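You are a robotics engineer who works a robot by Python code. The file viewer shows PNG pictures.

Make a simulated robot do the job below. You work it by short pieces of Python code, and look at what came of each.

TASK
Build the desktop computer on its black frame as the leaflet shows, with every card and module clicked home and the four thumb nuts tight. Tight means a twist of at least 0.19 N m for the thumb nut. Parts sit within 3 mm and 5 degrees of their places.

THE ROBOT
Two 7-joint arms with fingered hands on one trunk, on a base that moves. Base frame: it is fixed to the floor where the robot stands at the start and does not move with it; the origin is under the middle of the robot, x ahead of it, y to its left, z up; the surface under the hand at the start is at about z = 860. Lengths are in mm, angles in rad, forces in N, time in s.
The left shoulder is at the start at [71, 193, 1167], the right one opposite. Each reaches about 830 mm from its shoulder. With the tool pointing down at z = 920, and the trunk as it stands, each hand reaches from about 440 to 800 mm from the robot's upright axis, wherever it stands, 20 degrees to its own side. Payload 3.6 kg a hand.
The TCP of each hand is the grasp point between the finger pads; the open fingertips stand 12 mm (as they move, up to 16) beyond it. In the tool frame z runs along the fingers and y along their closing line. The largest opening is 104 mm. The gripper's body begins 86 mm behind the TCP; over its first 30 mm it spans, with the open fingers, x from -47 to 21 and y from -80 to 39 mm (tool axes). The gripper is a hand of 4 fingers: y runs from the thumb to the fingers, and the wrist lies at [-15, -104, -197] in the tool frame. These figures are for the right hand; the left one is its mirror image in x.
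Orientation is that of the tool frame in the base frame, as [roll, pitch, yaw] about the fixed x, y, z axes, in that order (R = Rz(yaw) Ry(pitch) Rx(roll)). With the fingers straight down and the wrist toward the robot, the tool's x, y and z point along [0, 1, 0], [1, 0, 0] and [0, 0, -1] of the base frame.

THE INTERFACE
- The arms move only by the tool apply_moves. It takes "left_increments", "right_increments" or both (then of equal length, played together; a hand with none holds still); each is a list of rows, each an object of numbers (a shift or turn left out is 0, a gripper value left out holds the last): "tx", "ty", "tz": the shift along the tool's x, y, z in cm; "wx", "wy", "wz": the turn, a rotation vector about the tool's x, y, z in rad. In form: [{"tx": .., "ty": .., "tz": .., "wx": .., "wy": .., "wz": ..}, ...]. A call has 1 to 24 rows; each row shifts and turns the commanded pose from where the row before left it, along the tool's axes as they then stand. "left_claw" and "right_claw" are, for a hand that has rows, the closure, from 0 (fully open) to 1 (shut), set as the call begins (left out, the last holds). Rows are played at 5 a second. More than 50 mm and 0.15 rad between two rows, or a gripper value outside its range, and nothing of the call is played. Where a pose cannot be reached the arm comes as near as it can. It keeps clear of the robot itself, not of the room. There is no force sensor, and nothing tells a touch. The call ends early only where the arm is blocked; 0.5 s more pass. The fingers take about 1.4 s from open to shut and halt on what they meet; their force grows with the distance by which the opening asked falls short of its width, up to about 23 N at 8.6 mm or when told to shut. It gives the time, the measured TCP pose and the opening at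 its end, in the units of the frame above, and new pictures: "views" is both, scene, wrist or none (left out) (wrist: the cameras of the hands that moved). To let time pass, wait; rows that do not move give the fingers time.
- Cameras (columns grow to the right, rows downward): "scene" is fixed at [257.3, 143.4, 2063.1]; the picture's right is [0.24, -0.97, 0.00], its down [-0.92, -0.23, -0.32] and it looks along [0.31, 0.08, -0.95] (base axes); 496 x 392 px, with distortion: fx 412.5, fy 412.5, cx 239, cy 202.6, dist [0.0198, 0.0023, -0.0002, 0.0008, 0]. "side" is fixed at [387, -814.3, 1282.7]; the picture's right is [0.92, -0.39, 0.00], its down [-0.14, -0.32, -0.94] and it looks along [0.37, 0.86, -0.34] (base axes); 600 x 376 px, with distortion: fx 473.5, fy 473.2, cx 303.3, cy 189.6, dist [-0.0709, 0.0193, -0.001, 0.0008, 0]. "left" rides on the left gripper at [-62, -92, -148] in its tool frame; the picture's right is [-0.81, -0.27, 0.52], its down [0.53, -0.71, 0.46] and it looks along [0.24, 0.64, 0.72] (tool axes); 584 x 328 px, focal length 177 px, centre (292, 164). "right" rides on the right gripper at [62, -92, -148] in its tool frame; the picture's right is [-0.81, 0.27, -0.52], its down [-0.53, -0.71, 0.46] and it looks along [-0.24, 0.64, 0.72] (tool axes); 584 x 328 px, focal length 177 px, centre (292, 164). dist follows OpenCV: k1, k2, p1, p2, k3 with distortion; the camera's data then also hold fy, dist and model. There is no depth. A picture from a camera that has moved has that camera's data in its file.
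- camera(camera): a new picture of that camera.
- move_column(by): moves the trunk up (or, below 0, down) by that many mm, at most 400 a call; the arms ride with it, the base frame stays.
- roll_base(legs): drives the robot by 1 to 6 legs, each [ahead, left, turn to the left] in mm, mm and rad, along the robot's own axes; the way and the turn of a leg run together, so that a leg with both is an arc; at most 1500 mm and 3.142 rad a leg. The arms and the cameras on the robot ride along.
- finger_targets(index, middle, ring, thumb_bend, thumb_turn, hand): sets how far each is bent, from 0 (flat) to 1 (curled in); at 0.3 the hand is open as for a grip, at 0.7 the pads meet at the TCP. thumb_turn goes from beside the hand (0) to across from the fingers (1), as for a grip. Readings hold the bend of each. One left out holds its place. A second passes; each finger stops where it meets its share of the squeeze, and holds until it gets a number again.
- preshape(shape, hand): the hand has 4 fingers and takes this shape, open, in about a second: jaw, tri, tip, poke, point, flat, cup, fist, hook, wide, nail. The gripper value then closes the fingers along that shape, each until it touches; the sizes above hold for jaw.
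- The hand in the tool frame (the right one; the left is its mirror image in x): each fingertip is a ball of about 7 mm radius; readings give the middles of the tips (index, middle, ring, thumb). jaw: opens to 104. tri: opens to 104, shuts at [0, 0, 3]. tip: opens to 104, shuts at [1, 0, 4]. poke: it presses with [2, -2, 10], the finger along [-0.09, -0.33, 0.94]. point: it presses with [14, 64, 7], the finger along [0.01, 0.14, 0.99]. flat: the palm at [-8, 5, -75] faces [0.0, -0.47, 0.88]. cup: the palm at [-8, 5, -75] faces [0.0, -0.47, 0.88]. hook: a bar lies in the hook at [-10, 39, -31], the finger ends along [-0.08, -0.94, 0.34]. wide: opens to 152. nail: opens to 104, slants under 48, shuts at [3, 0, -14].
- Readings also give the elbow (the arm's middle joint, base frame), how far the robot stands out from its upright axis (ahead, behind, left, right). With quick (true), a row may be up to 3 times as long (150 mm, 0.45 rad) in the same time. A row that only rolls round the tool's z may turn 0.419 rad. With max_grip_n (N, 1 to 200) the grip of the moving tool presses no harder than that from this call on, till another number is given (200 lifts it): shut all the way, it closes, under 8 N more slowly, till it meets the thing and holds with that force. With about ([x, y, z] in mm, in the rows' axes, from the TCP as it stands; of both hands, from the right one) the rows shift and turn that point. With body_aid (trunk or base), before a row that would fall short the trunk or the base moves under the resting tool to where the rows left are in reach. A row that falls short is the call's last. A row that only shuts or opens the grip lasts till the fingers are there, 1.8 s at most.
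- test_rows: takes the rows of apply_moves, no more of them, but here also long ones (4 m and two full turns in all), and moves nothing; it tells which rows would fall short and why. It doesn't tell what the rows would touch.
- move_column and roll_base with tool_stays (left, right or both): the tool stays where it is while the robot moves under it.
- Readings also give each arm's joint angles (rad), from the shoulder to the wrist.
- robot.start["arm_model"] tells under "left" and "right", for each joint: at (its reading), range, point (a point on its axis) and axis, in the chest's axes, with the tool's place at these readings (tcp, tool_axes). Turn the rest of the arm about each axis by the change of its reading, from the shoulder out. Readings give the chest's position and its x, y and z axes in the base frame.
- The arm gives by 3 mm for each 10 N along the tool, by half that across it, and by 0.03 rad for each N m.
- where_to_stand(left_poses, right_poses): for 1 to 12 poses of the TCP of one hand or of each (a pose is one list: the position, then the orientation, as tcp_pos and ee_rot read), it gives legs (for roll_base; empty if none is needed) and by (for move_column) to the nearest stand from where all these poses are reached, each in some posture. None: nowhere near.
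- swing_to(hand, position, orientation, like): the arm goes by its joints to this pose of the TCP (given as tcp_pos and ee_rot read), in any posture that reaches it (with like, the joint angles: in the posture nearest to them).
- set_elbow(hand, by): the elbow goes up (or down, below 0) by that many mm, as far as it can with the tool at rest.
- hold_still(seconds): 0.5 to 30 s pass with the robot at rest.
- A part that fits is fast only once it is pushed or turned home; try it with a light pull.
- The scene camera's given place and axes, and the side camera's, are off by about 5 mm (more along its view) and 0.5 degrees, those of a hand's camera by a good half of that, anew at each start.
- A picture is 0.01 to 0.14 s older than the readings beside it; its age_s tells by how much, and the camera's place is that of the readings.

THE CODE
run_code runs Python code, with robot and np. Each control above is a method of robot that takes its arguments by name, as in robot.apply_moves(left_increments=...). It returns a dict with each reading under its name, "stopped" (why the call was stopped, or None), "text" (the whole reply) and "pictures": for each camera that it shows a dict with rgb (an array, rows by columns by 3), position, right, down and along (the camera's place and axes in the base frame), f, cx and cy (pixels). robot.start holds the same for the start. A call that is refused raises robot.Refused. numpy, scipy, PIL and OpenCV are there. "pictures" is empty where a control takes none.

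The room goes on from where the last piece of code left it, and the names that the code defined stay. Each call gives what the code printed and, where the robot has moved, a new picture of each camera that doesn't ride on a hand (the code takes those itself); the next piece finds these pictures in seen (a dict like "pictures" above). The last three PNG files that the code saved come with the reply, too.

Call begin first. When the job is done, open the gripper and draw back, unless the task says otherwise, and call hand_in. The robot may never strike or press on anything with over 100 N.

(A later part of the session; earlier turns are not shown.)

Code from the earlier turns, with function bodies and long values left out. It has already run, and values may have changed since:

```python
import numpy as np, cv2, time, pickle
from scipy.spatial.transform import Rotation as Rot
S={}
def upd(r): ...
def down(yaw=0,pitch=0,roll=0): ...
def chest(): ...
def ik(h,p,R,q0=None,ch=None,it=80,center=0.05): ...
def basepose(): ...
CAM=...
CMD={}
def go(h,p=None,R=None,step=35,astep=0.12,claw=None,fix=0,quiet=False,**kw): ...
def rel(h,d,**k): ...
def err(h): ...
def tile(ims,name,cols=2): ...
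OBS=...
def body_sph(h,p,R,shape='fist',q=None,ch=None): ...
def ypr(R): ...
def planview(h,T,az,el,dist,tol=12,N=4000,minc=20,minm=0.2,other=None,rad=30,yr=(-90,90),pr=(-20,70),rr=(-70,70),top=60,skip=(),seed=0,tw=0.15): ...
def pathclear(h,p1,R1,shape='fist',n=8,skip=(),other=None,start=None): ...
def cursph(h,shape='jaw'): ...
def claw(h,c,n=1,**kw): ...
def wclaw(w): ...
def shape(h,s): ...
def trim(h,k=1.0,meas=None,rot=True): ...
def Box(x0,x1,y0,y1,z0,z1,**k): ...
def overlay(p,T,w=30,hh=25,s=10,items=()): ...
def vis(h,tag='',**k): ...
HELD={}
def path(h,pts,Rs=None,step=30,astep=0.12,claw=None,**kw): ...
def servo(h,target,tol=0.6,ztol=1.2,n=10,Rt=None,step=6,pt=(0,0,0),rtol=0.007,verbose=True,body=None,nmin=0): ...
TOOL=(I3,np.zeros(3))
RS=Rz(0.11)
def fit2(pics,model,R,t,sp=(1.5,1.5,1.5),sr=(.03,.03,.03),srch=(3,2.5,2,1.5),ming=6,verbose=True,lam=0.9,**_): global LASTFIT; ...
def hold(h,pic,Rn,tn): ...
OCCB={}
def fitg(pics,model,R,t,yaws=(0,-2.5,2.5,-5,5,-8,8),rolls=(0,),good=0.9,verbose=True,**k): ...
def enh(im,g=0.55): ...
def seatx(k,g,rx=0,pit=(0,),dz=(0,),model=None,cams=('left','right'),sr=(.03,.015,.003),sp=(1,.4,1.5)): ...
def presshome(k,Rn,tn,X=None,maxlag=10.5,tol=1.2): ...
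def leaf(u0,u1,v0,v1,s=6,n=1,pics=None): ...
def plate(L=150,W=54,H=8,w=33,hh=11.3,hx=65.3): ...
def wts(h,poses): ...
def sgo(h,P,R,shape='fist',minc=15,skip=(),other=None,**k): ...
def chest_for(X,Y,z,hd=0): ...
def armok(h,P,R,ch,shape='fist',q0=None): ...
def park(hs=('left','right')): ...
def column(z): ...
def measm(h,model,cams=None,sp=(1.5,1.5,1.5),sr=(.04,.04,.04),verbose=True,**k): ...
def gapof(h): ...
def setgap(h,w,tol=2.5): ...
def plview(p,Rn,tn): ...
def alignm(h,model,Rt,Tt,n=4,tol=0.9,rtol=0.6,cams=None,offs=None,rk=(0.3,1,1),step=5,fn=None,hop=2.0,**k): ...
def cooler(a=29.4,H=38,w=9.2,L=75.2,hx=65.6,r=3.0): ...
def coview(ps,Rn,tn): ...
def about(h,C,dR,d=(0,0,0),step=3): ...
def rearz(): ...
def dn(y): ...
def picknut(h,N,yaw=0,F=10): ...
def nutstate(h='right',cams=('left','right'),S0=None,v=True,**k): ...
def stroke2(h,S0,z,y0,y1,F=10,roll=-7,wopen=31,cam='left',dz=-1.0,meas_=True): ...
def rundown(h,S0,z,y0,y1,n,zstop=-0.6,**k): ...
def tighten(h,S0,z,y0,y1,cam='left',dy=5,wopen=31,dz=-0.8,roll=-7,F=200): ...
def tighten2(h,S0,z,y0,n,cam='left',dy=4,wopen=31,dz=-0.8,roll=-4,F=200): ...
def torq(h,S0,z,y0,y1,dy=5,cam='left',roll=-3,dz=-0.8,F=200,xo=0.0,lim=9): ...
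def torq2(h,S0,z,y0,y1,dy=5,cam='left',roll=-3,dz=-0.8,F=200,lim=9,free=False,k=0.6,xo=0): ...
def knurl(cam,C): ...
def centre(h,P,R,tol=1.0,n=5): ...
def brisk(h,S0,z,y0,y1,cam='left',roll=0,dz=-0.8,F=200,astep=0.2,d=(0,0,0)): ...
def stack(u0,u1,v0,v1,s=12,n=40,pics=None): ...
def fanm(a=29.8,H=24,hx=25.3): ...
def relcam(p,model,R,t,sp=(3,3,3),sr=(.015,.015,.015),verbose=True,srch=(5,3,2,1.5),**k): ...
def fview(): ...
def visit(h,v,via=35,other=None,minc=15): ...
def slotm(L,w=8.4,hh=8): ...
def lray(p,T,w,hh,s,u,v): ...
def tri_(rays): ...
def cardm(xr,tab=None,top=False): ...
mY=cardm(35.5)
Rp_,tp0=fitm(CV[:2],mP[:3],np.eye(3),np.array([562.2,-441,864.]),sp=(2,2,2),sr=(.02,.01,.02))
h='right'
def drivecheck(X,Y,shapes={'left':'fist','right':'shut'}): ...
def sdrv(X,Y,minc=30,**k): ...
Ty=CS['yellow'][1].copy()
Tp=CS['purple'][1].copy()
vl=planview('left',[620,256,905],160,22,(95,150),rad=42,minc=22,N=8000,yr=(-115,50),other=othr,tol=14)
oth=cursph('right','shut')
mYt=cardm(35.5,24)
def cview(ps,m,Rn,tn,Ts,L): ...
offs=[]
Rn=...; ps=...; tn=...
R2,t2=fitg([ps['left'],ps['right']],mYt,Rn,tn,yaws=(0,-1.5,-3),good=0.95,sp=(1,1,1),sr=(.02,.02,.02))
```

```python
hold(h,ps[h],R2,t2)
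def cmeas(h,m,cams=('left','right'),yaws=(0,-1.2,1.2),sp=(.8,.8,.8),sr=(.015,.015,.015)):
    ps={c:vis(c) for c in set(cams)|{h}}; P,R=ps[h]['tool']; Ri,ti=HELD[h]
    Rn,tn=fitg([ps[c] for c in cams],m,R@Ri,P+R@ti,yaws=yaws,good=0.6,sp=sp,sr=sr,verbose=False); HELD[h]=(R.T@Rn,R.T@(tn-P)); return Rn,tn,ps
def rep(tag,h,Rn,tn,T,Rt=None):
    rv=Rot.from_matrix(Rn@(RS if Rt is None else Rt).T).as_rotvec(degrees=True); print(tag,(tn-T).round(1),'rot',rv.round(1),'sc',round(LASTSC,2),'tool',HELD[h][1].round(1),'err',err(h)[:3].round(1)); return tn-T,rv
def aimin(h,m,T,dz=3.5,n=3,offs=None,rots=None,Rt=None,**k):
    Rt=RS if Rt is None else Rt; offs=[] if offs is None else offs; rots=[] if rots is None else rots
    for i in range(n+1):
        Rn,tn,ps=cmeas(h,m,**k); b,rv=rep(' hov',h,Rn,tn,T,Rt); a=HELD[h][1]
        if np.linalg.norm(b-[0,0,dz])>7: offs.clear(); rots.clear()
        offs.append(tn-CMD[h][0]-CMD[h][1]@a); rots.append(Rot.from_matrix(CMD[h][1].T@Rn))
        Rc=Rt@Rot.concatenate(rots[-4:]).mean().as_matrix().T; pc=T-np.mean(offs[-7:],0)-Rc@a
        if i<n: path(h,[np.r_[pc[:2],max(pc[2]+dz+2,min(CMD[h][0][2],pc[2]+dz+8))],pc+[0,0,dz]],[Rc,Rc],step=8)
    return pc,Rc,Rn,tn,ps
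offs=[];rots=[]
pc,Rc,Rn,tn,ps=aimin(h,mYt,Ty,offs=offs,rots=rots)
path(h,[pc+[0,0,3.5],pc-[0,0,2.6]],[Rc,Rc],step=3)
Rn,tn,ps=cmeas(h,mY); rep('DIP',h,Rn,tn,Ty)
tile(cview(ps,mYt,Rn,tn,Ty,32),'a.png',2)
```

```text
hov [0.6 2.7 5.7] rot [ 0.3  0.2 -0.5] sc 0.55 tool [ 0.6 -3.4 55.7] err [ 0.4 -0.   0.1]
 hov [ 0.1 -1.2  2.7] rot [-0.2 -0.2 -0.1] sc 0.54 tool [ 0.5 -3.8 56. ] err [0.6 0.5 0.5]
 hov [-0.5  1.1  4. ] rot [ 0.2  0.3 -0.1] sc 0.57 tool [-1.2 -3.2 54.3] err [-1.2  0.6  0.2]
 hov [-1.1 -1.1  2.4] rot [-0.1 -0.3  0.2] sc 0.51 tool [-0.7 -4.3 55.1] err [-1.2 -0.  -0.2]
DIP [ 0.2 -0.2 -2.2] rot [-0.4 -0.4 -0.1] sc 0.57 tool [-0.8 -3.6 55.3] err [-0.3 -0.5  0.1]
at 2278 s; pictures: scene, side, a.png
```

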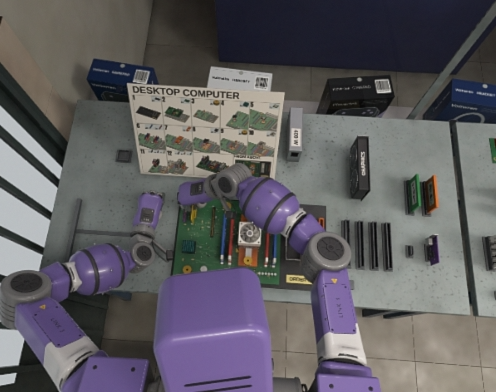

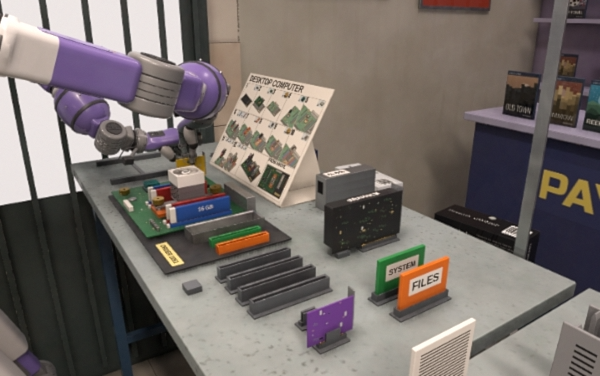

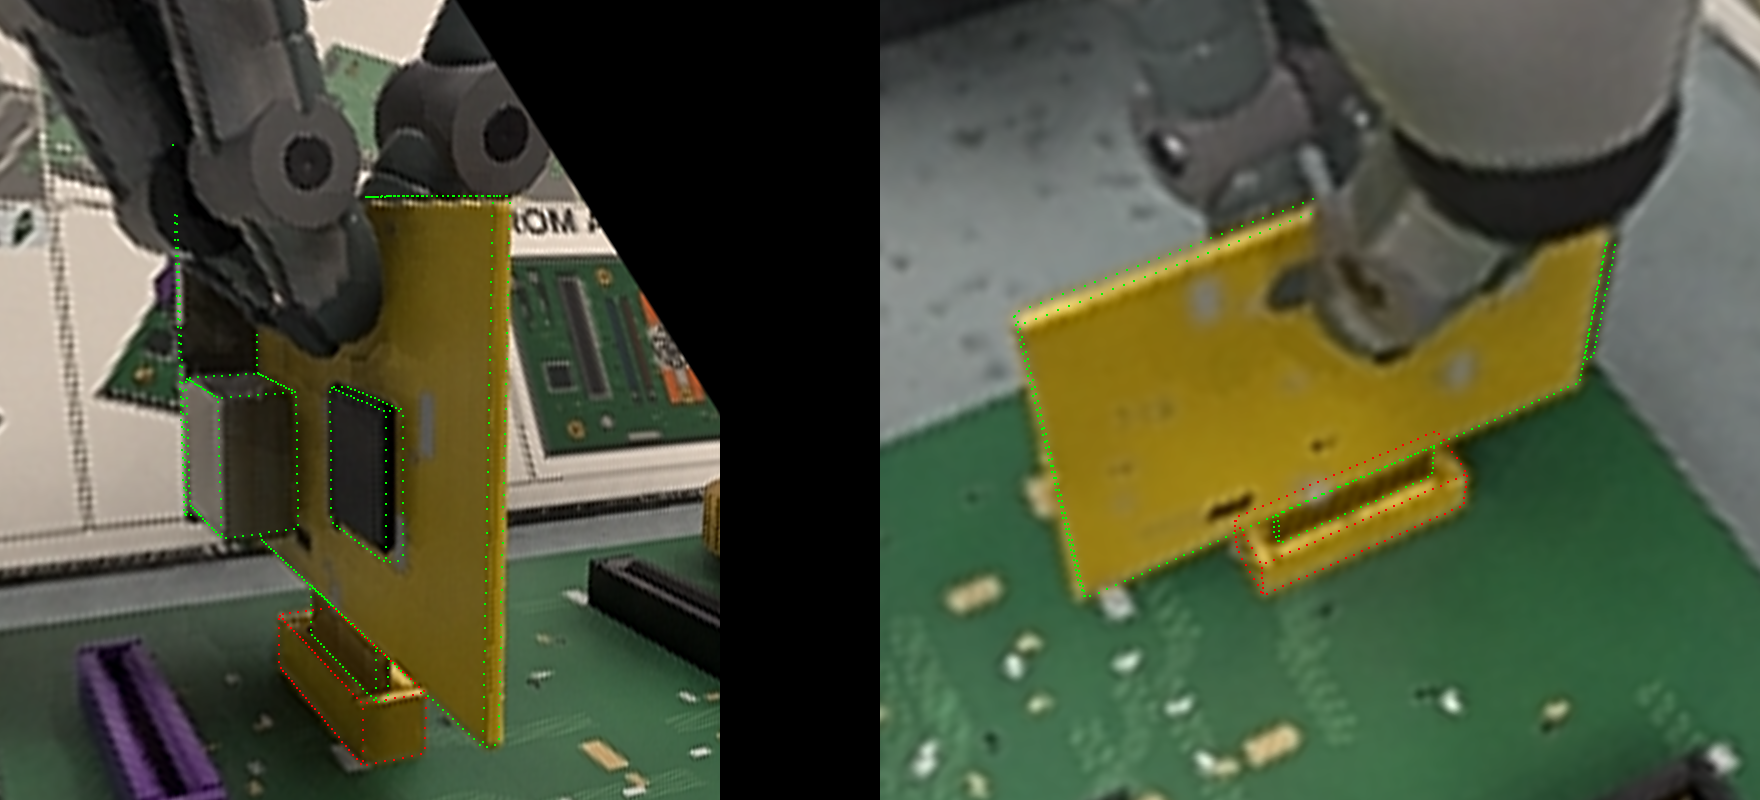

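```python
for i in range(4):
    rel(h,[0,0,-2],step=1.5,quiet=True); Rn,tn,ps=cmeas(h,mY,sp=(.8,.8,1.5)); b,rv=rep('push',h,Rn,tn,Ty)
    if abs(rv[0])>3 or abs(rv[1])>3: break
tile(cview(ps,mYt,Rn,tn,Ty,32),'a.png',2); print(S[h+'_fingertips'])
```

```text
push [ 0.5 -0.2 -4.8] rot [ 0.1 -0.7 -0.5] sc 0.59 tool [-0.1 -3.  55.9] err [ 0.7 -1.4  0.2]
push [ 0.2 -0.  -6. ] rot [ 0.3 -0.3 -0.6] sc 0.53 tool [-0.2 -1.7 55. ] err [-0.9 -1.2  0.1]
push [-0.4  0.5 -6.3] rot [ 0.2 -0.2 -0.8] sc 0.54 tool [-0.7 -3.1 54.1] err [-0.9 -0.5  0.9]
push [ 0.1  0.4 -6.4] rot [ 0.3 -0.1 -0.9] sc 0.52 tool [-2.2 -2.9 53.8] err [-0.7 -0.4  2.5]
[[7.9, 5.7, 2.9], [-9.6, 3.9, 2.3], [-25.2, -4.1, -66.2], [-0.4, -5.4, 2.5]]
at 2281 s; pictures: scene, side, a.png
```

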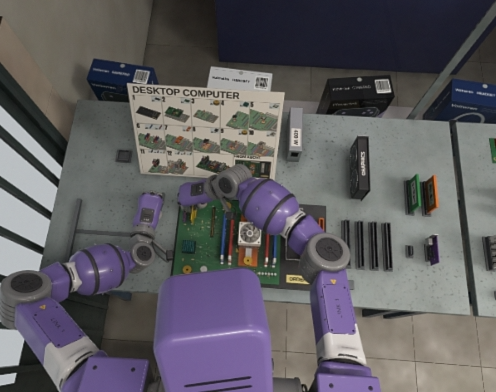

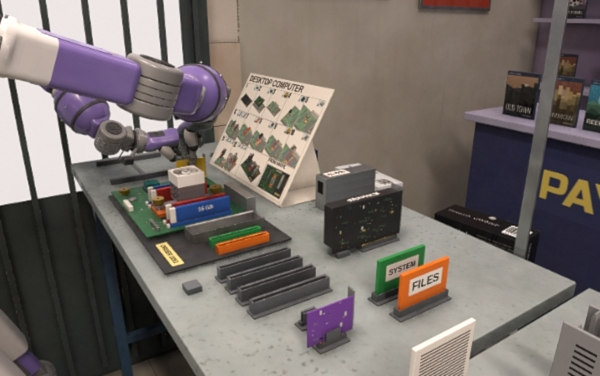

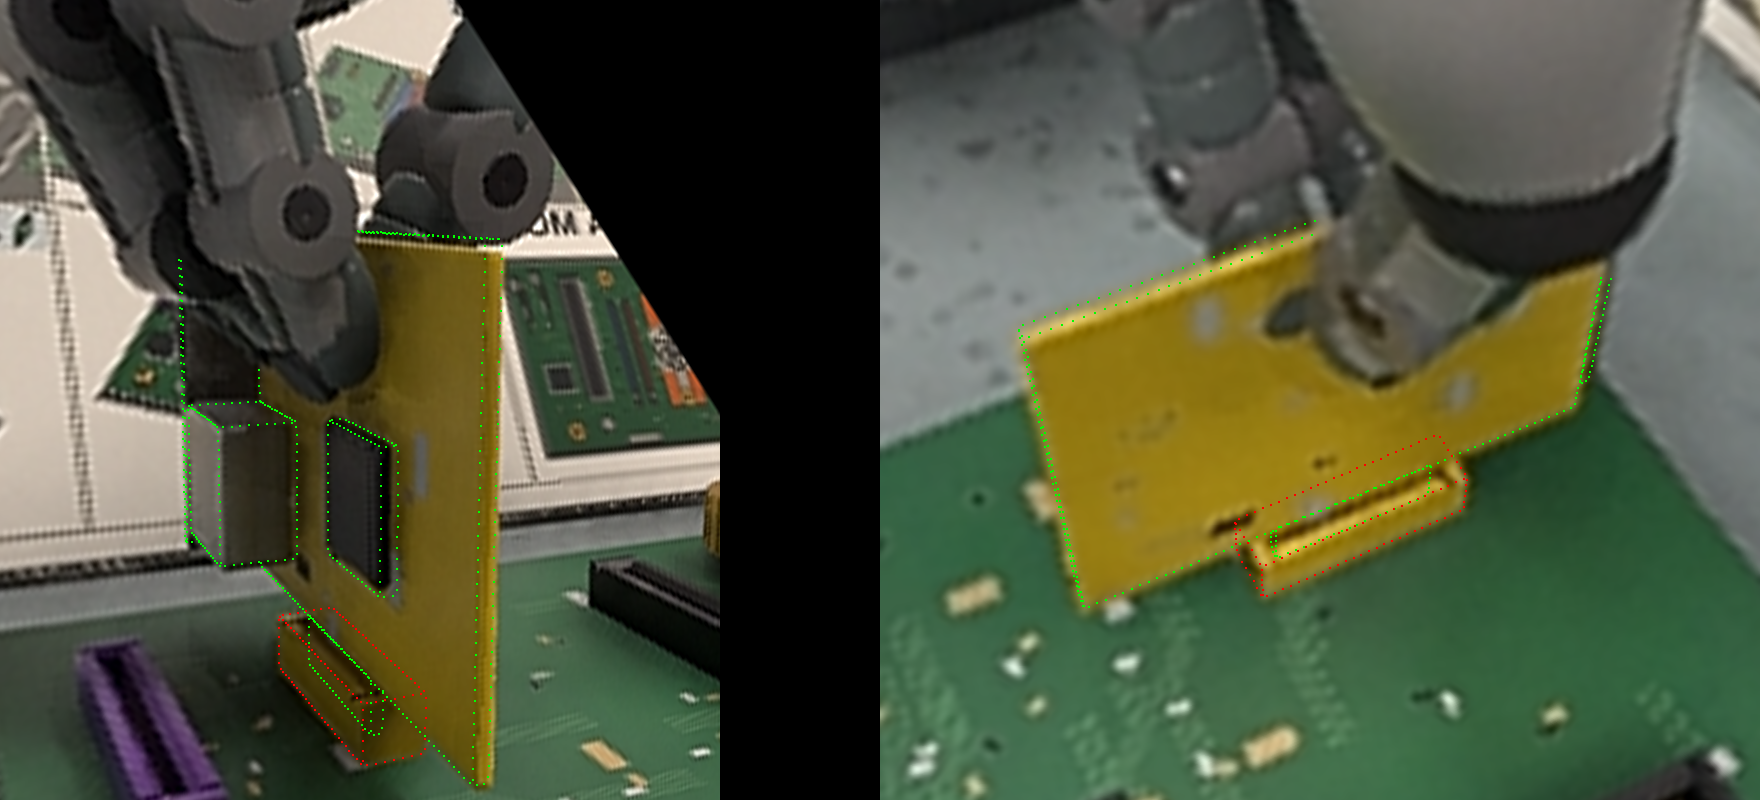

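```python
rel(h,[0,0,-2],step=1.5,quiet=True); Rn,tn,ps=cmeas(h,mY,sp=(.8,.8,1.5)); b,rv=rep('push',h,Rn,tn,Ty)
e=err(h)[2]
rel(h,[0,0,e+0.5],step=2,quiet=True); Rn,tn,ps=cmeas(h,mY,sp=(.8,.8,1.5)); b,rv=rep('relax',h,Rn,tn,Ty)
for i in range(2):
    rel(h,[0,0,1.3],step=1.3,quiet=True); Rn,tn,ps=cmeas(h,mY,sp=(.8,.8,1.5)); b,rv=rep('pull',h,Rn,tn,Ty)
    if b[2]>-5.3: break
tile(cview(ps,mYt,Rn,tn,Ty,32),'a.png',2); print(S[h+'_fingertips'])
```

```text
push [ 0.5  0.4 -6.5] rot [ 0.3 -0.2 -0.8] sc 0.54 tool [-1.8 -3.9 54.1] err [-0.2  0.3  4.7]
relax [ 0.6  0.2 -6.5] rot [-0.  -0.4 -0.8] sc 0.55 tool [-1.4 -2.9 54.8] err [-0.4 -0.7  0.4]
pull [ 0.7  0.2 -6.4] rot [-0.1 -0.7 -0.7] sc 0.56 tool [-1.4 -3.1 55.1] err [-0.5 -0.9 -0.5]
pull [ 0.7  0.3 -6.2] rot [-0.2 -0.7 -0.7] sc 0.58 tool [-0.  -3.6 54.7] err [ 1.  -0.3 -2. ]
[[9.2, 4.4, 2.4], [-9.1, 3.2, 2.6], [-25.2, -4.1, -66.2], [-0.4, -5.4, 2.5]]
at 2283 s; pictures: scene, side, a.png
```

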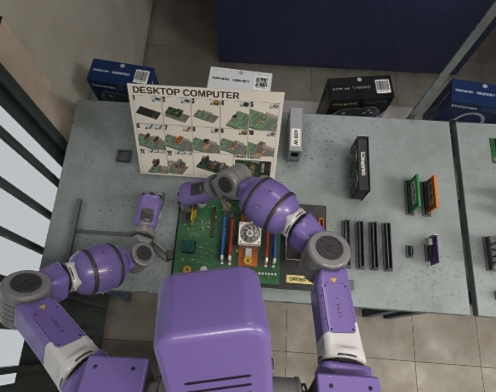

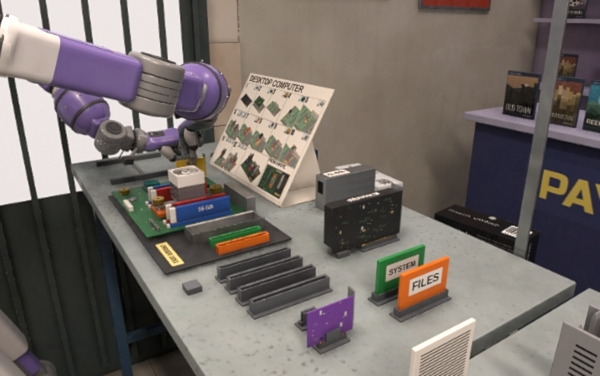

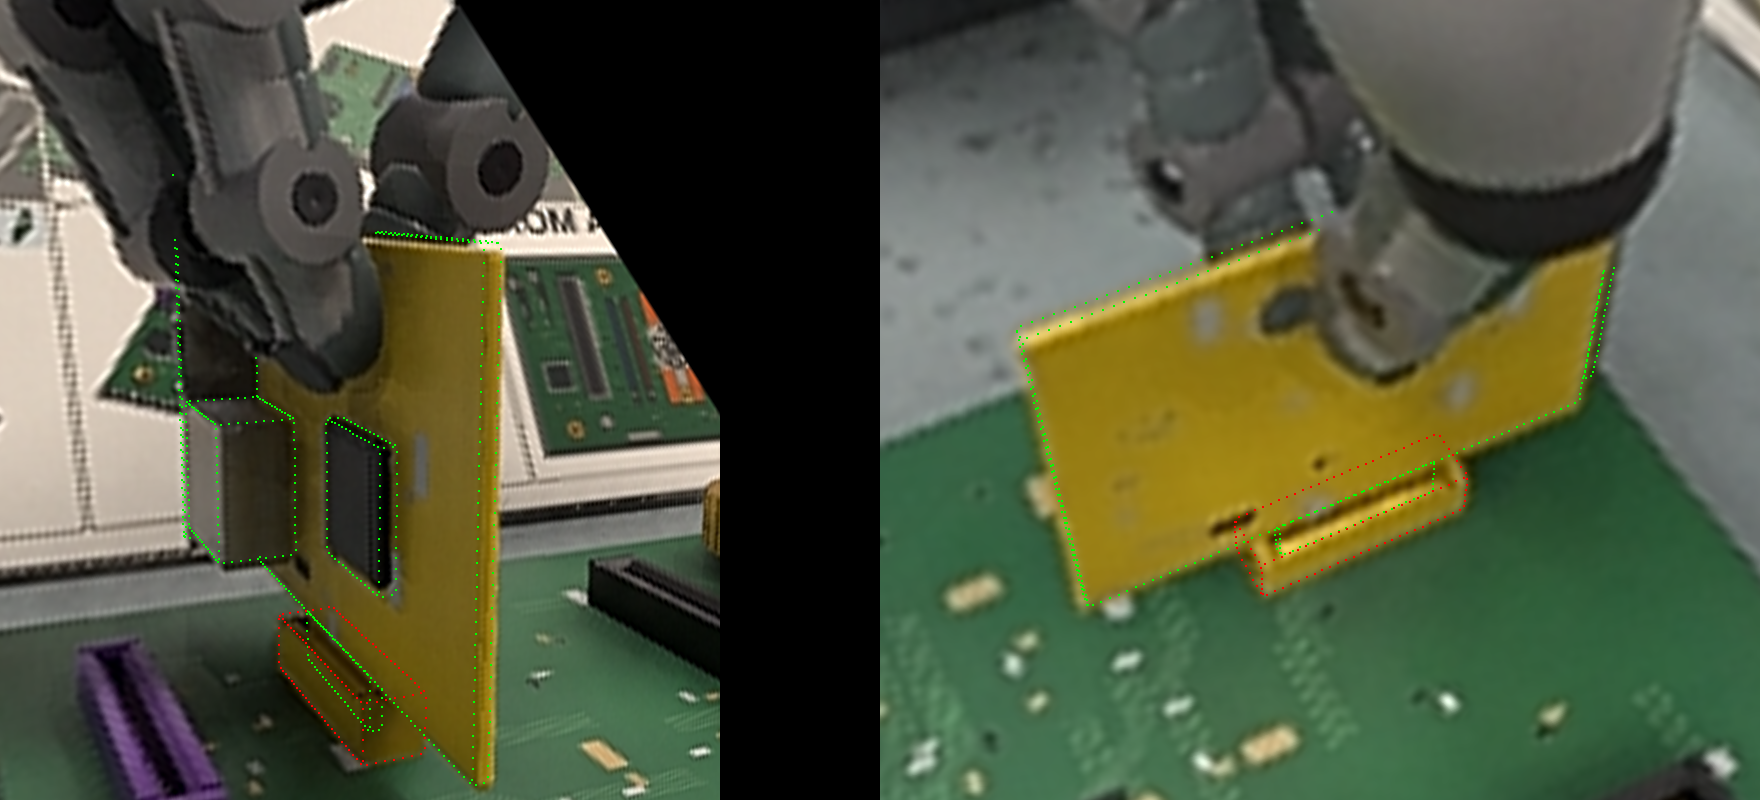

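```python
rel(h,[0,0,-2],step=1.5,quiet=True)
claw(h,wclaw(20)); upd(robot.hold_still(seconds=0.7)); print(gapof(h),S[h+'_fingertips'])
rel(h,[0,0,28],step=7,quiet=True)
def free(m,R,t,T,tag='free',cams=('left','right'),sp=(.8,.5,1),sr=(.03,.02,.015),rolls=(0,)):
    ps={c:vis(c) for c in cams}; Rn,tn=fitg(list(ps.values()),m,R,t,yaws=(0,-1,1),rolls=rolls,good=0.62,sp=sp,sr=sr,verbose=False)
    print(tag,(tn-T).round(1),'rot',Rot.from_matrix(Rn@RS.T).as_rotvec(degrees=True).round(1),'sc',round(LASTSC,2)); return Rn,tn,ps
Rn,tn,ps=free(mY,Rn,tn,Ty)
tile(cview(ps,mYt,Rn,tn,Ty,32),'a.png',2)
```

```text
21.0 [[8.7, 17.1, 3.8], [-9.4, 17.3, 2.5], [-26.0, -7.6, -55.3], [-0.3, -17.9, 0.9]]
free [ 0.6  0.1 -7.3] rot [-0.2 -0.4 -0.8] sc 0.59
at 2287 s; pictures: scene, side, a.png
```

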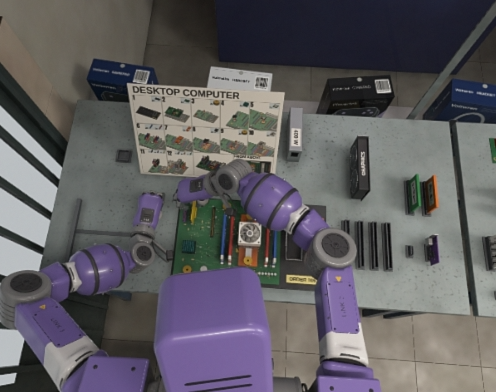

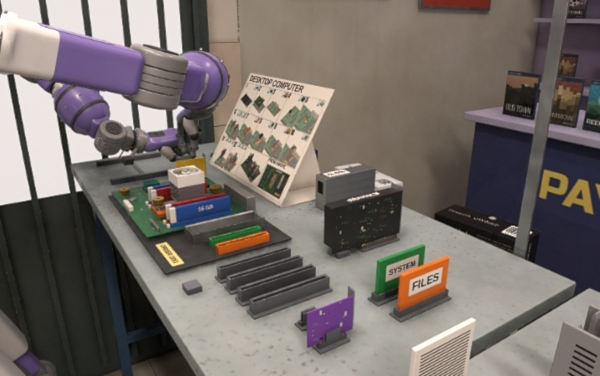

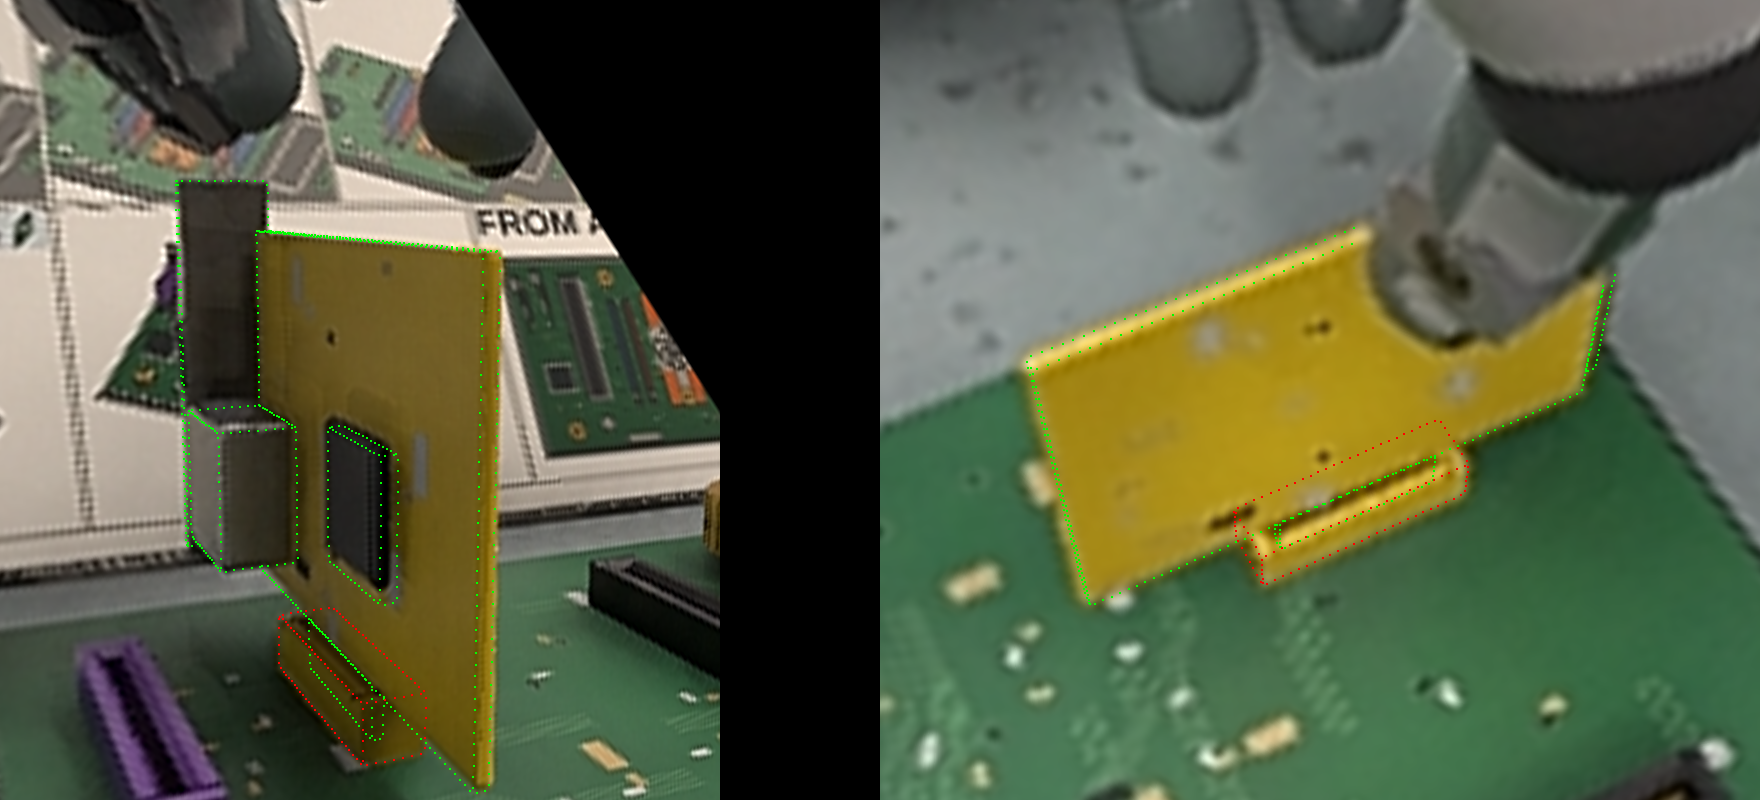

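```python
def cardm(xr,tab=None,top=False):
    "origin: middle of the tab's lower edge; xr: rear end of the plate"
    m=[Box(xr-75.2,xr,-.85,.85,7.2,61.5),Box(xr,xr+1.5,-1,13,12.3,69.2),Box(xr-18.7,xr,.9,12.4,14.2,34.5),Box(xr-55.3,xr-38,.9,3,21.3,38.8)]
    if tab: m.append(Box(-tab/2,tab/2,-.8,.8,0,7.2))
    return m
mY=cardm(35.5);mYt=cardm(35.5,24);mP=cardm(42.6);mPt=cardm(42.6,38)
def toppress(m,Rn,tn,T,H,maxlag=8,x=0,y=0,R=None,h='right',tol=1.0,**k):
    R=down(90) if R is None else R
    P=tn+Rn@[x,y,H]+[0,0.4,0]
    go(h,np.r_[CMD[h][0][:2],max(CMD[h][0][2],P[2]+26)],quiet=True); claw(h,1,max_grip_n=8)
    servo(h,P+[0,0,16],body=TOOL,Rt=R,tol=1.2,ztol=1.5,n=3,rtol=0.02)
    go(h,CMD[h][0]-[0,0,6],step=3,quiet=True); e0=0
    for i in range(9):
        Rn,tn,ps=free(m,Rn,tn,T,'press',**k); rx=Rot.from_matrix(Rn@RS.T).as_rotvec(degrees=True)[0]; lag=err(h)[2]; print('    lag',round(lag,1),'tcp-top',round(ps[h]['tool'][0][2]-(tn+Rn@[x,y,H])[2],1))
        if lag>maxlag or abs(rx)>4: break
        rel(h,[0,np.clip(np.radians(rx)*H*.7,-2,2) if abs(rx)>tol else 0,-2.5 if abs(rx)<2.5 else -.5],step=2,quiet=True)
    rel(h,[0,0,lag+16],step=5,quiet=True)
    return free(m,Rn,tn,T,**k)
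Rn,tn,ps=toppress(mY,Rn,tn,Ty,61.5,maxlag=6.5)
tile(cview(ps,mYt,Rn,tn,Ty,32),'a.png',2)
```

```text
servo 4 [-2.2  2.  -0.9] [ 0.7 -2.8  0.2] [ 1.4 -0.6 -0.8] rot [-4. -0. -2.]
press [ 0.7  0.1 -6.6] rot [-0.1 -0.4 -0.8] sc 0.58
    lag 2.5 tcp-top 11.8
press [ 1.  -0.1 -6.4] rot [-0.3 -0.7 -0.7] sc 0.6
    lag 3.9 tcp-top 11.2
press [ 0.7  0.1 -6.2] rot [-0.4 -1.  -0.8] sc 0.58
    lag 5.9 tcp-top 9.2
press [ 0.8 -0.  -6.4] rot [-0.3 -0.8 -0.8] sc 0.59
    lag 7.4 tcp-top 8.5
free [ 0.7  0.  -6.8] rot [-0.2 -0.2 -0.7] sc 0.59
at 2297 s; pictures: scene, side, a.png
```

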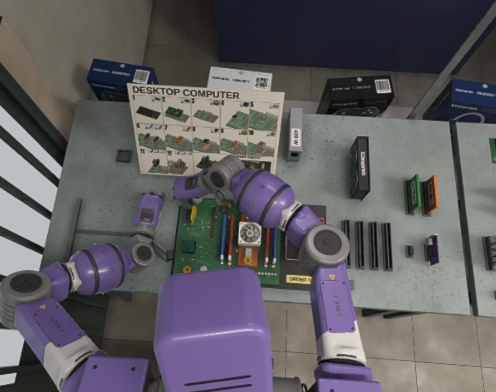

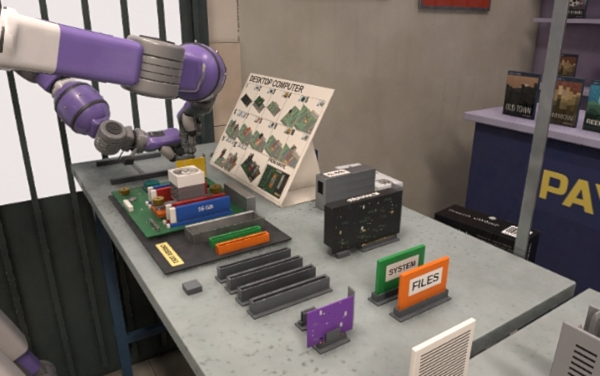

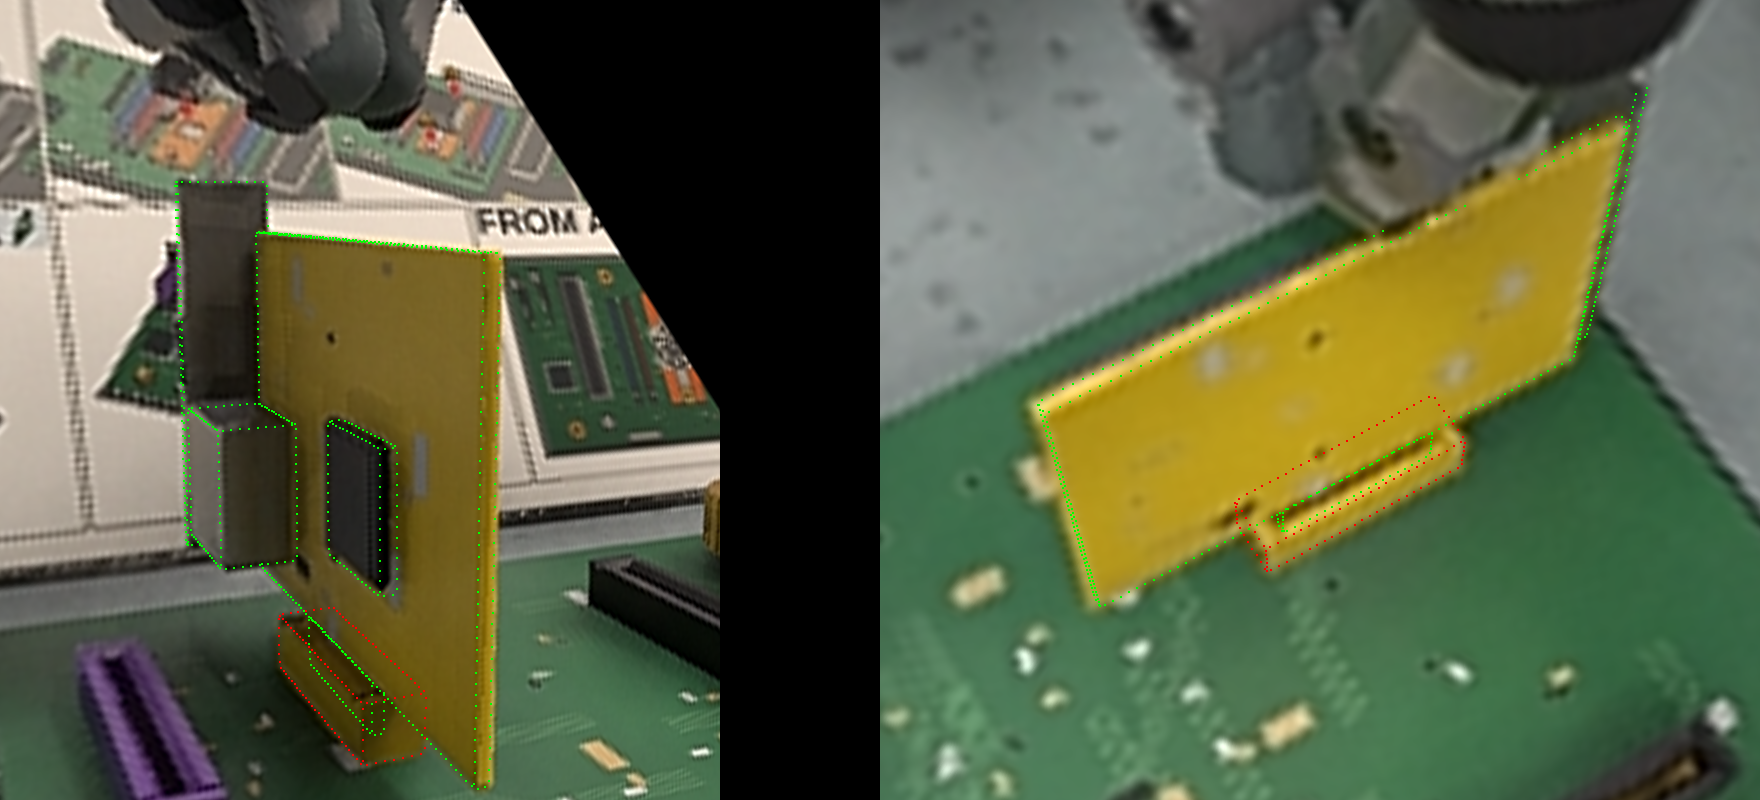

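```python
YEL=(Rn,tn)
OBS['yel']=(601,679,253,268,880,951); OBS['cards']=(528,610,-445,-426,860,936); OBS['yhold']=(550,590,-396,-376,860,885)
def leave():
    sgo('left',CMD['left'][0]+[-20,40,80],CMD['left'][1],other=cursph('right','shut'),minc=18)
    sgo('right',np.r_[CMD['right'][0][:2],1050],down(90),'shut',minc=-10,step=20)
    X,Y,_=basepose()
    sgo('right',np.array([X+480,Y-120,1050]),down(90),'shut',minc=25)
    park(['left'])
leave()
sdrv(110,-250)
h='right'
Pg=tp0+[0,0,61.5-4]; Rg=down(90)
print(pathclear(h,Pg+[0,0,30],Rg,'shut'), armok(h,Pg,Rg,chest(),'shut'))
```

```text
drive clear [(59.4, 'wall'), (89.5, 'cooler')]
base [ 109.4 -242.7   -0.2]
((3.8, 'cards'), np.float64(0.84), np.float64(0.0)) (np.float64(0.0), np.float64(0.91), (-12.3, 'cards'), array([ 327., -670., 1196.]), array([ 1.36,  0.93, -1.43,  1.48,  1.95, -1.04, -1.26]))
at 2308 s; pictures: scene, side
```

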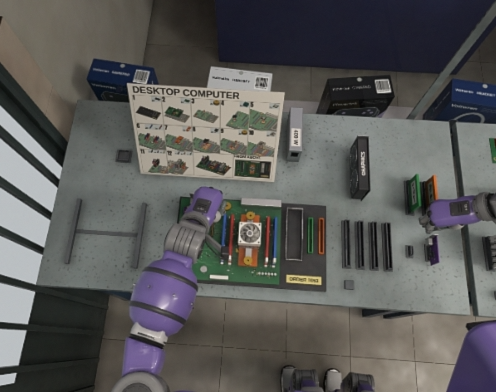

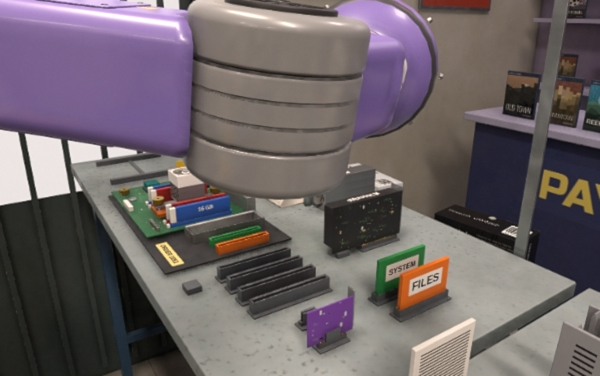

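```python
print(sgo(h,Pg+[0,0,60],Rg,'shut',minc=20,other=cursph('left','fist')))
shape(h,'tri'); setgap(h,26)
print(sgo(h,Pg+[0,0,28],Rg,'shut',minc=-5,step=20)); trim(h,.6)
p=vis(h); Rp2,tp2=fitg([p],mP,Rp_,tp0,yaws=(0,-1,1),sp=(2,2,.7),sr=(.01,.005,.02))
Pg=tp2+Rp2@[0,0,61.5]+[0,0.3,-4.2]; Rg=down(89.9); print(Pg)
go(h,Pg+[0,0,4],Rg,step=8,quiet=True)
p2=servo(h,Pg,body=TOOL,Rt=Rg,tol=1.0,ztol=1.0,n=4,rtol=0.012)
Rp3,tp3=fitg([p2],mP,Rp2,tp2,yaws=(0,-1,1),sp=(1.5,1.5,.5),sr=(.005,.005,.01))
tile([overlay(p,tp2+[0,0,40],60,45,6,[(mP,Rp2,tp2)]),overlay(p2,tp2+[0,0,40],60,45,6,[(mP,Rp3,tp3)])],'a.png',2)
print(p2['tool'][0]-(tp3+Rp3@[0,0,61.5]))
```

```text
((33.8, 'cards'), np.float64(0.84), np.float64(0.0))
gap 26.4 26.7; ((1.8, 'cards'), np.float64(0.88), np.float64(0.0))
fit [ 562.74 -440.82  864.29] rot [-0.4 -0.3 -0.6] score 0.83 inl 0.92 start -1
[ 562.42743967 -439.8608967   921.58542202]
servo 5 [0.3 1.2 1. ] [ 0.7 -1.3 -0. ] [2.1 1.6 0.3] rot [ 0.  0. -1.]
fit [ 562.8  -440.42  864.41] rot [-0.3 -0.3 -0.8] score 0.85 inl 0.83 start 0
[ 1.97730084  1.29953363 -4.04388845]
at 2317 s; pictures: scene, side, a.png
```

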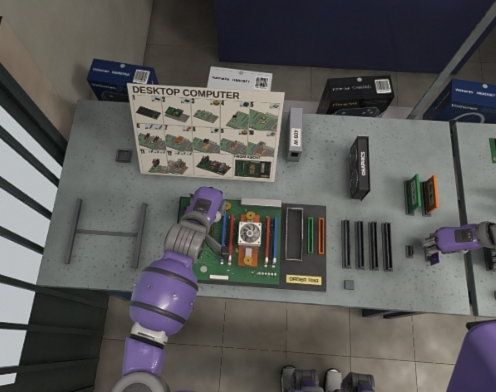

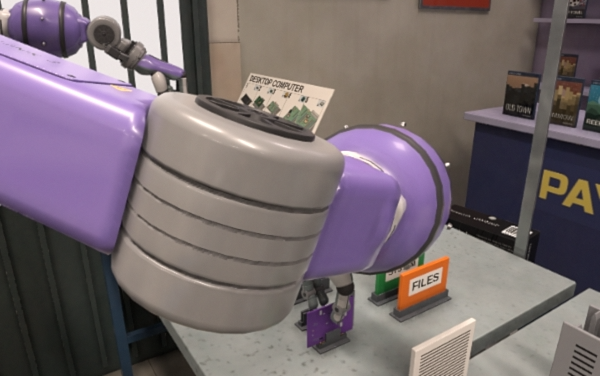

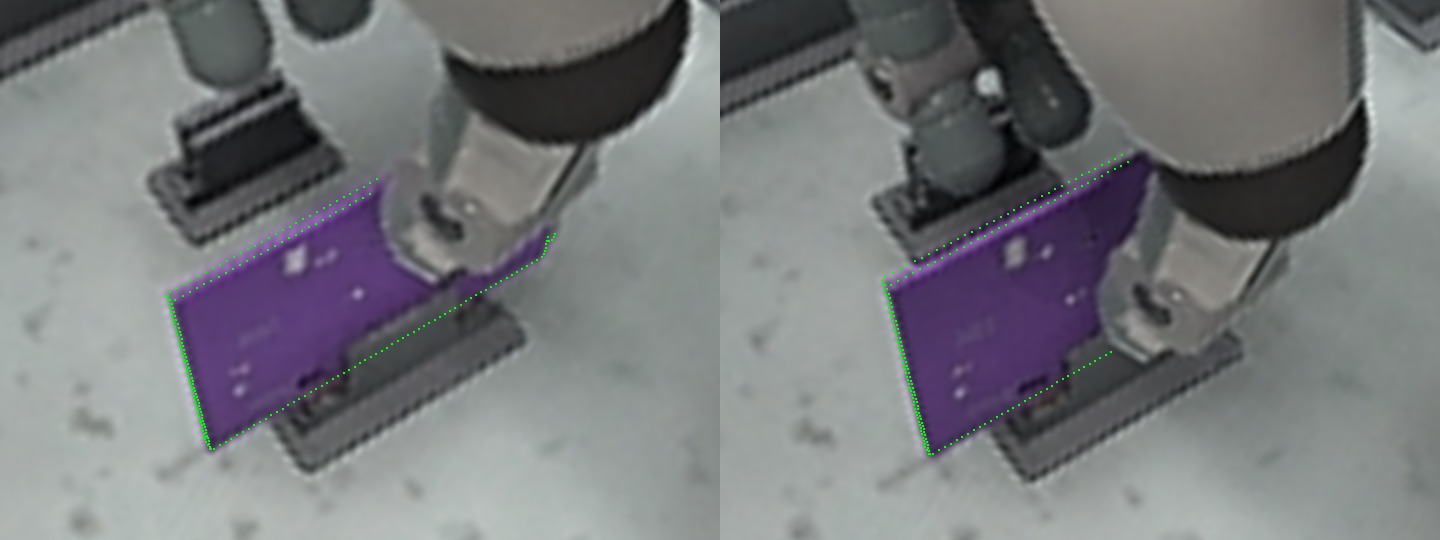

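```python
claw(h,1,max_grip_n=10); upd(robot.hold_still(seconds=0.6)); p2=vis(h)
print('w',S[h+'_width'],S[h+'_fingertips'],err(h))
Rn,tn=fit2([p2],mP,Rp3,tp3,sp=(1,.5,.3),sr=(.02,.005,.02)); hold(h,p2,Rn,tn); print(HELD[h][1])
rel(h,[0,0,8],step=3,quiet=True); Rn,tn,ps=cmeas(h,mP,cams=[h],sp=(1,1,1),sr=(.04,.02,.02)); rep('up',h,Rn,tn,tp3); a=overlay(ps[h],tn+[0,0,35],60,45,6,[(mP,Rn,tn)])
rel(h,[0,0,32],step=6,quiet=True); Rn,tn,ps=cmeas(h,mPt,cams=[h],sp=(1,3,1),sr=(.06,.02,.02)); rep('up',h,Rn,tn,tp3); print(S[h+'_fingertips'])
tile([a,overlay(ps[h],tn+[0,0,35],60,45,6,[(mPt,Rn,tn)])],'a.png',2)
```

```text
w 0.0 [[7.7, 3.5, 3.5], [-9.5, 5.6, 3.3], [-24.6, -6.9, -62.4], [0.3, -8.7, 1.3]] [ 1.7 -1.  -3.1 -0.   1.3  1. ]
fit [ 562.99 -440.7   864.37] rot [-0.4 -0.2 -0.9] n [203] inl 0.94
[ 1.32009743 -2.20967249 57.37489208]
up [-1.4 -0.6  8.3] rot [-0.6  0.6  0.1] sc 0.88 tool [ 0.1 -2.5 57.2] err [ 0.5 -0.3 -2.6]
up [-1.5 -4.4 41.3] rot [-2.5  0.4  1.5] sc 0.87 tool [-0.  -4.3 57.4] err [ 0.  -2.4 -1.2]
[[7.7, 3.5, 3.5], [-9.5, 5.6, 3.3], [-25.5, -4.5, -66.6], [0.3, -8.7, 1.3]]
at 2322 s; pictures: scene, side, a.png
```

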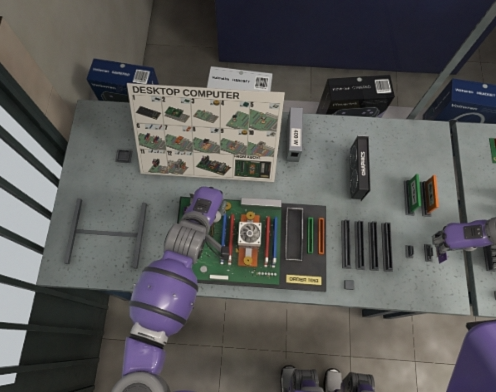

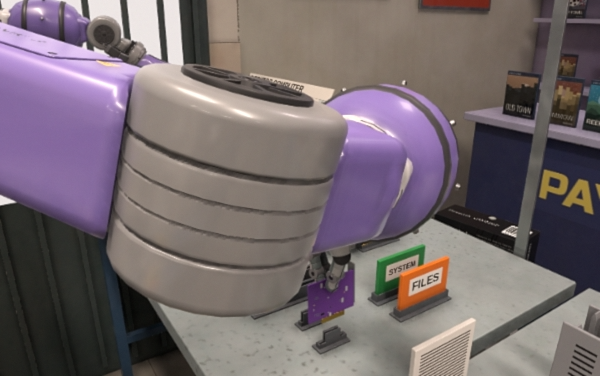

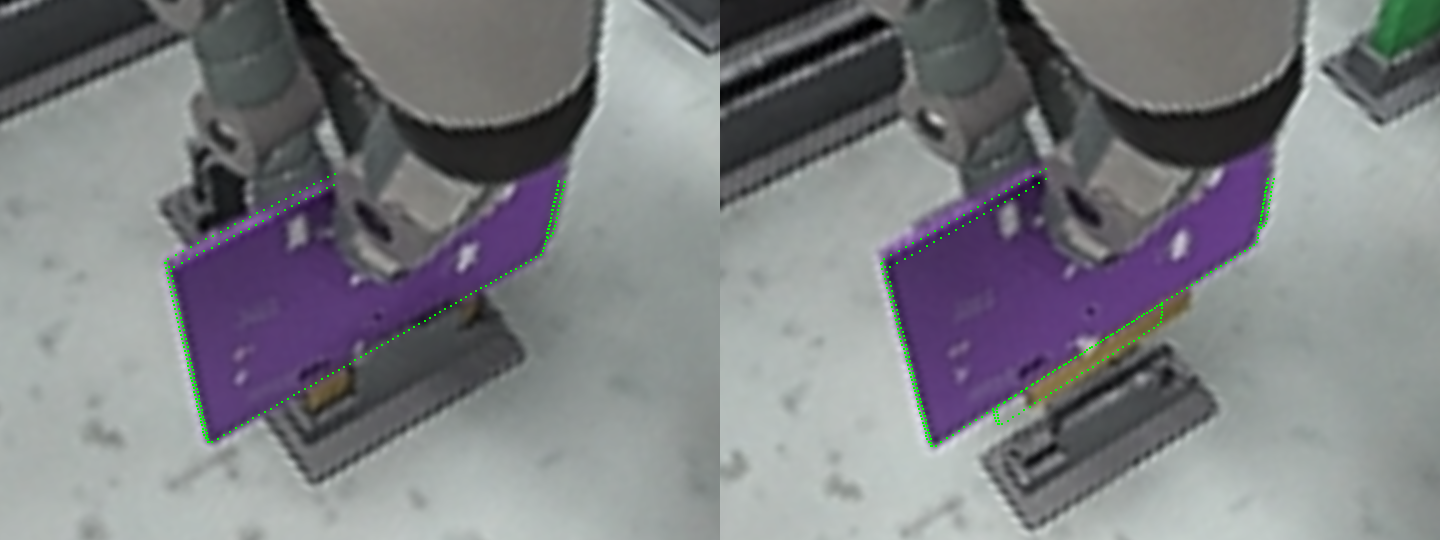

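```python
mP=cardm(35.5);mPt=cardm(35.5,38)
HELD[h]=(HELD[h][0],HELD[h][1]+HELD[h][0]@[7.1,0,0])
Rn,tn,ps=cmeas(h,mPt,cams=[h],sp=(1,2,1),sr=(.04,.02,.02)); rep('up',h,Rn,tn,tp3); a=overlay(ps[h],tn+[0,0,35],60,45,6,[(mPt,Rn,tn)])
OBS['cards']=(545,595,-451,-431,860,885)
print(sgo(h,np.array([590,-380,1050.]),down(90),'shut',minc=15,step=20,other=cursph('left','fist')))
sdrv(145,105)
print(sgo(h,np.array([628,286,1050.]),down(90),'shut',minc=25,step=25,other=cursph('left','fist')))
print(sgo(h,np.array([628,288,1000.]),down(90),'shut',minc=25,step=20,other=cursph('left','fist')))
Ph=Tp+[-7,2,54]
othr=body_sph(h,Ph,down(90,4),'shut',ik(h,Ph,Rg)['q'])
vl=planview('left',[615,280,912],165,20,(95,150),rad=45,minc=22,N=9000,yr=(-115,50),other=othr,tol=12)
if vl: print(pathclear('left',*vl,other=cursph('right','shut')),(vl[0]+vl[1]@CAM['left']['c']).round(0))
tile([a],'a.png',1)
```

```text
up [ 5.6 -4.1 41.2] rot [-2.6  0.4  1.6] sc 0.9 tool [-7.1 -4.1 57.5] err [ 0.  -2.4 -1.2]
((78.5, 'cards'), np.float64(0.8), np.float64(0.0))
drive clear [(65.3, 'wall'), (100.2, 'gpu')]
base [146.  110.9   0.2]
((71.2, 'cooler'), np.float64(0.42), np.float64(0.0))
((38.7, 'yel'), np.float64(0.4), np.float64(0.0))
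view left res 1.83 [651. 397. 919.] [ 7.9 45.4  6.3] q [ 1.33  0.96 -2.04  1.84 -0.64 -1.36  2.18] clear (23.7, 'other')
((33.4, 'hs'), np.float64(0.48), np.float64(0.0)) [499. 297. 952.]
at 2332 s; pictures: scene, side, a.png
```

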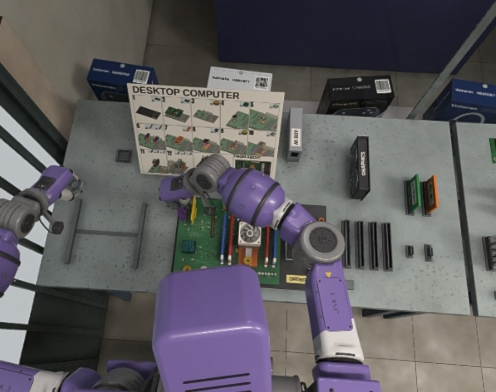

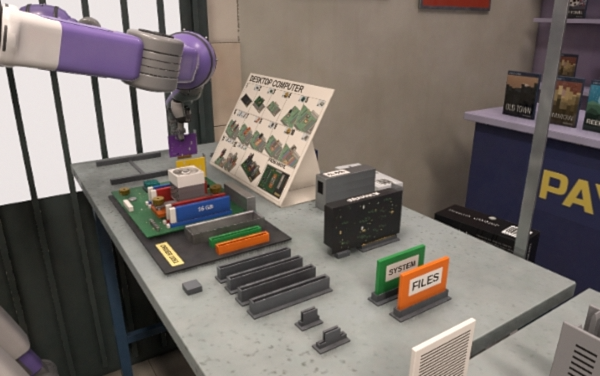

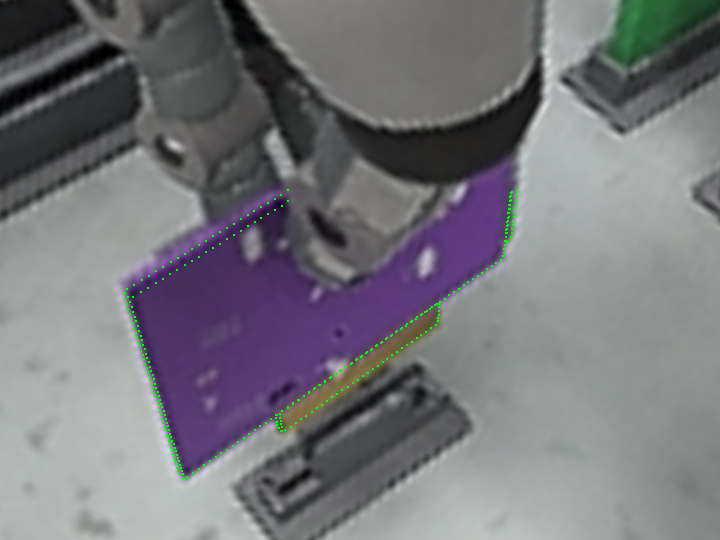

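```python
OCCB['yel']=(602,677.5,253.6,255.7,888,942.7)
oth=cursph('right','shut')
print(sgo('left',vl[0]+[-20,40,70],vl[1],other=oth,minc=22)); print(sgo('left',vl[0]+[0,4,2],vl[1],other=oth,minc=20,step=15))
print(sgo(h,np.array([628,291,970.]),down(90),'shut',minc=5,step=10,other=cursph('left','fist')))
Rn,tn,ps=cmeas(h,mPt,sp=(1.5,2,1.5),sr=(.04,.02,.03),yaws=(0,-1.5,1.5,-3)); rep('hov',h,Rn,tn,Tp); print(ps['left']['n'],ps['right']['n'])
tile(cview(ps,mPt,Rn,tn,Tp,46),'a.png',2)
```

```text
((58.4, 'wall'), np.float64(0.39), np.float64(0.0))
((36.5, 'hs'), np.float64(0.45), np.float64(0.0))
((11.2, 'yel'), np.float64(0.39), np.float64(0.0))
hov [-2.3  0.9 24.2] rot [-5.4  1.6  3.5] sc 0.72 tool [-5.6 -6.  57.8] err [-1.   0.6 -0.1]
63 83
at 2337 s; pictures: scene, side, a.png
```

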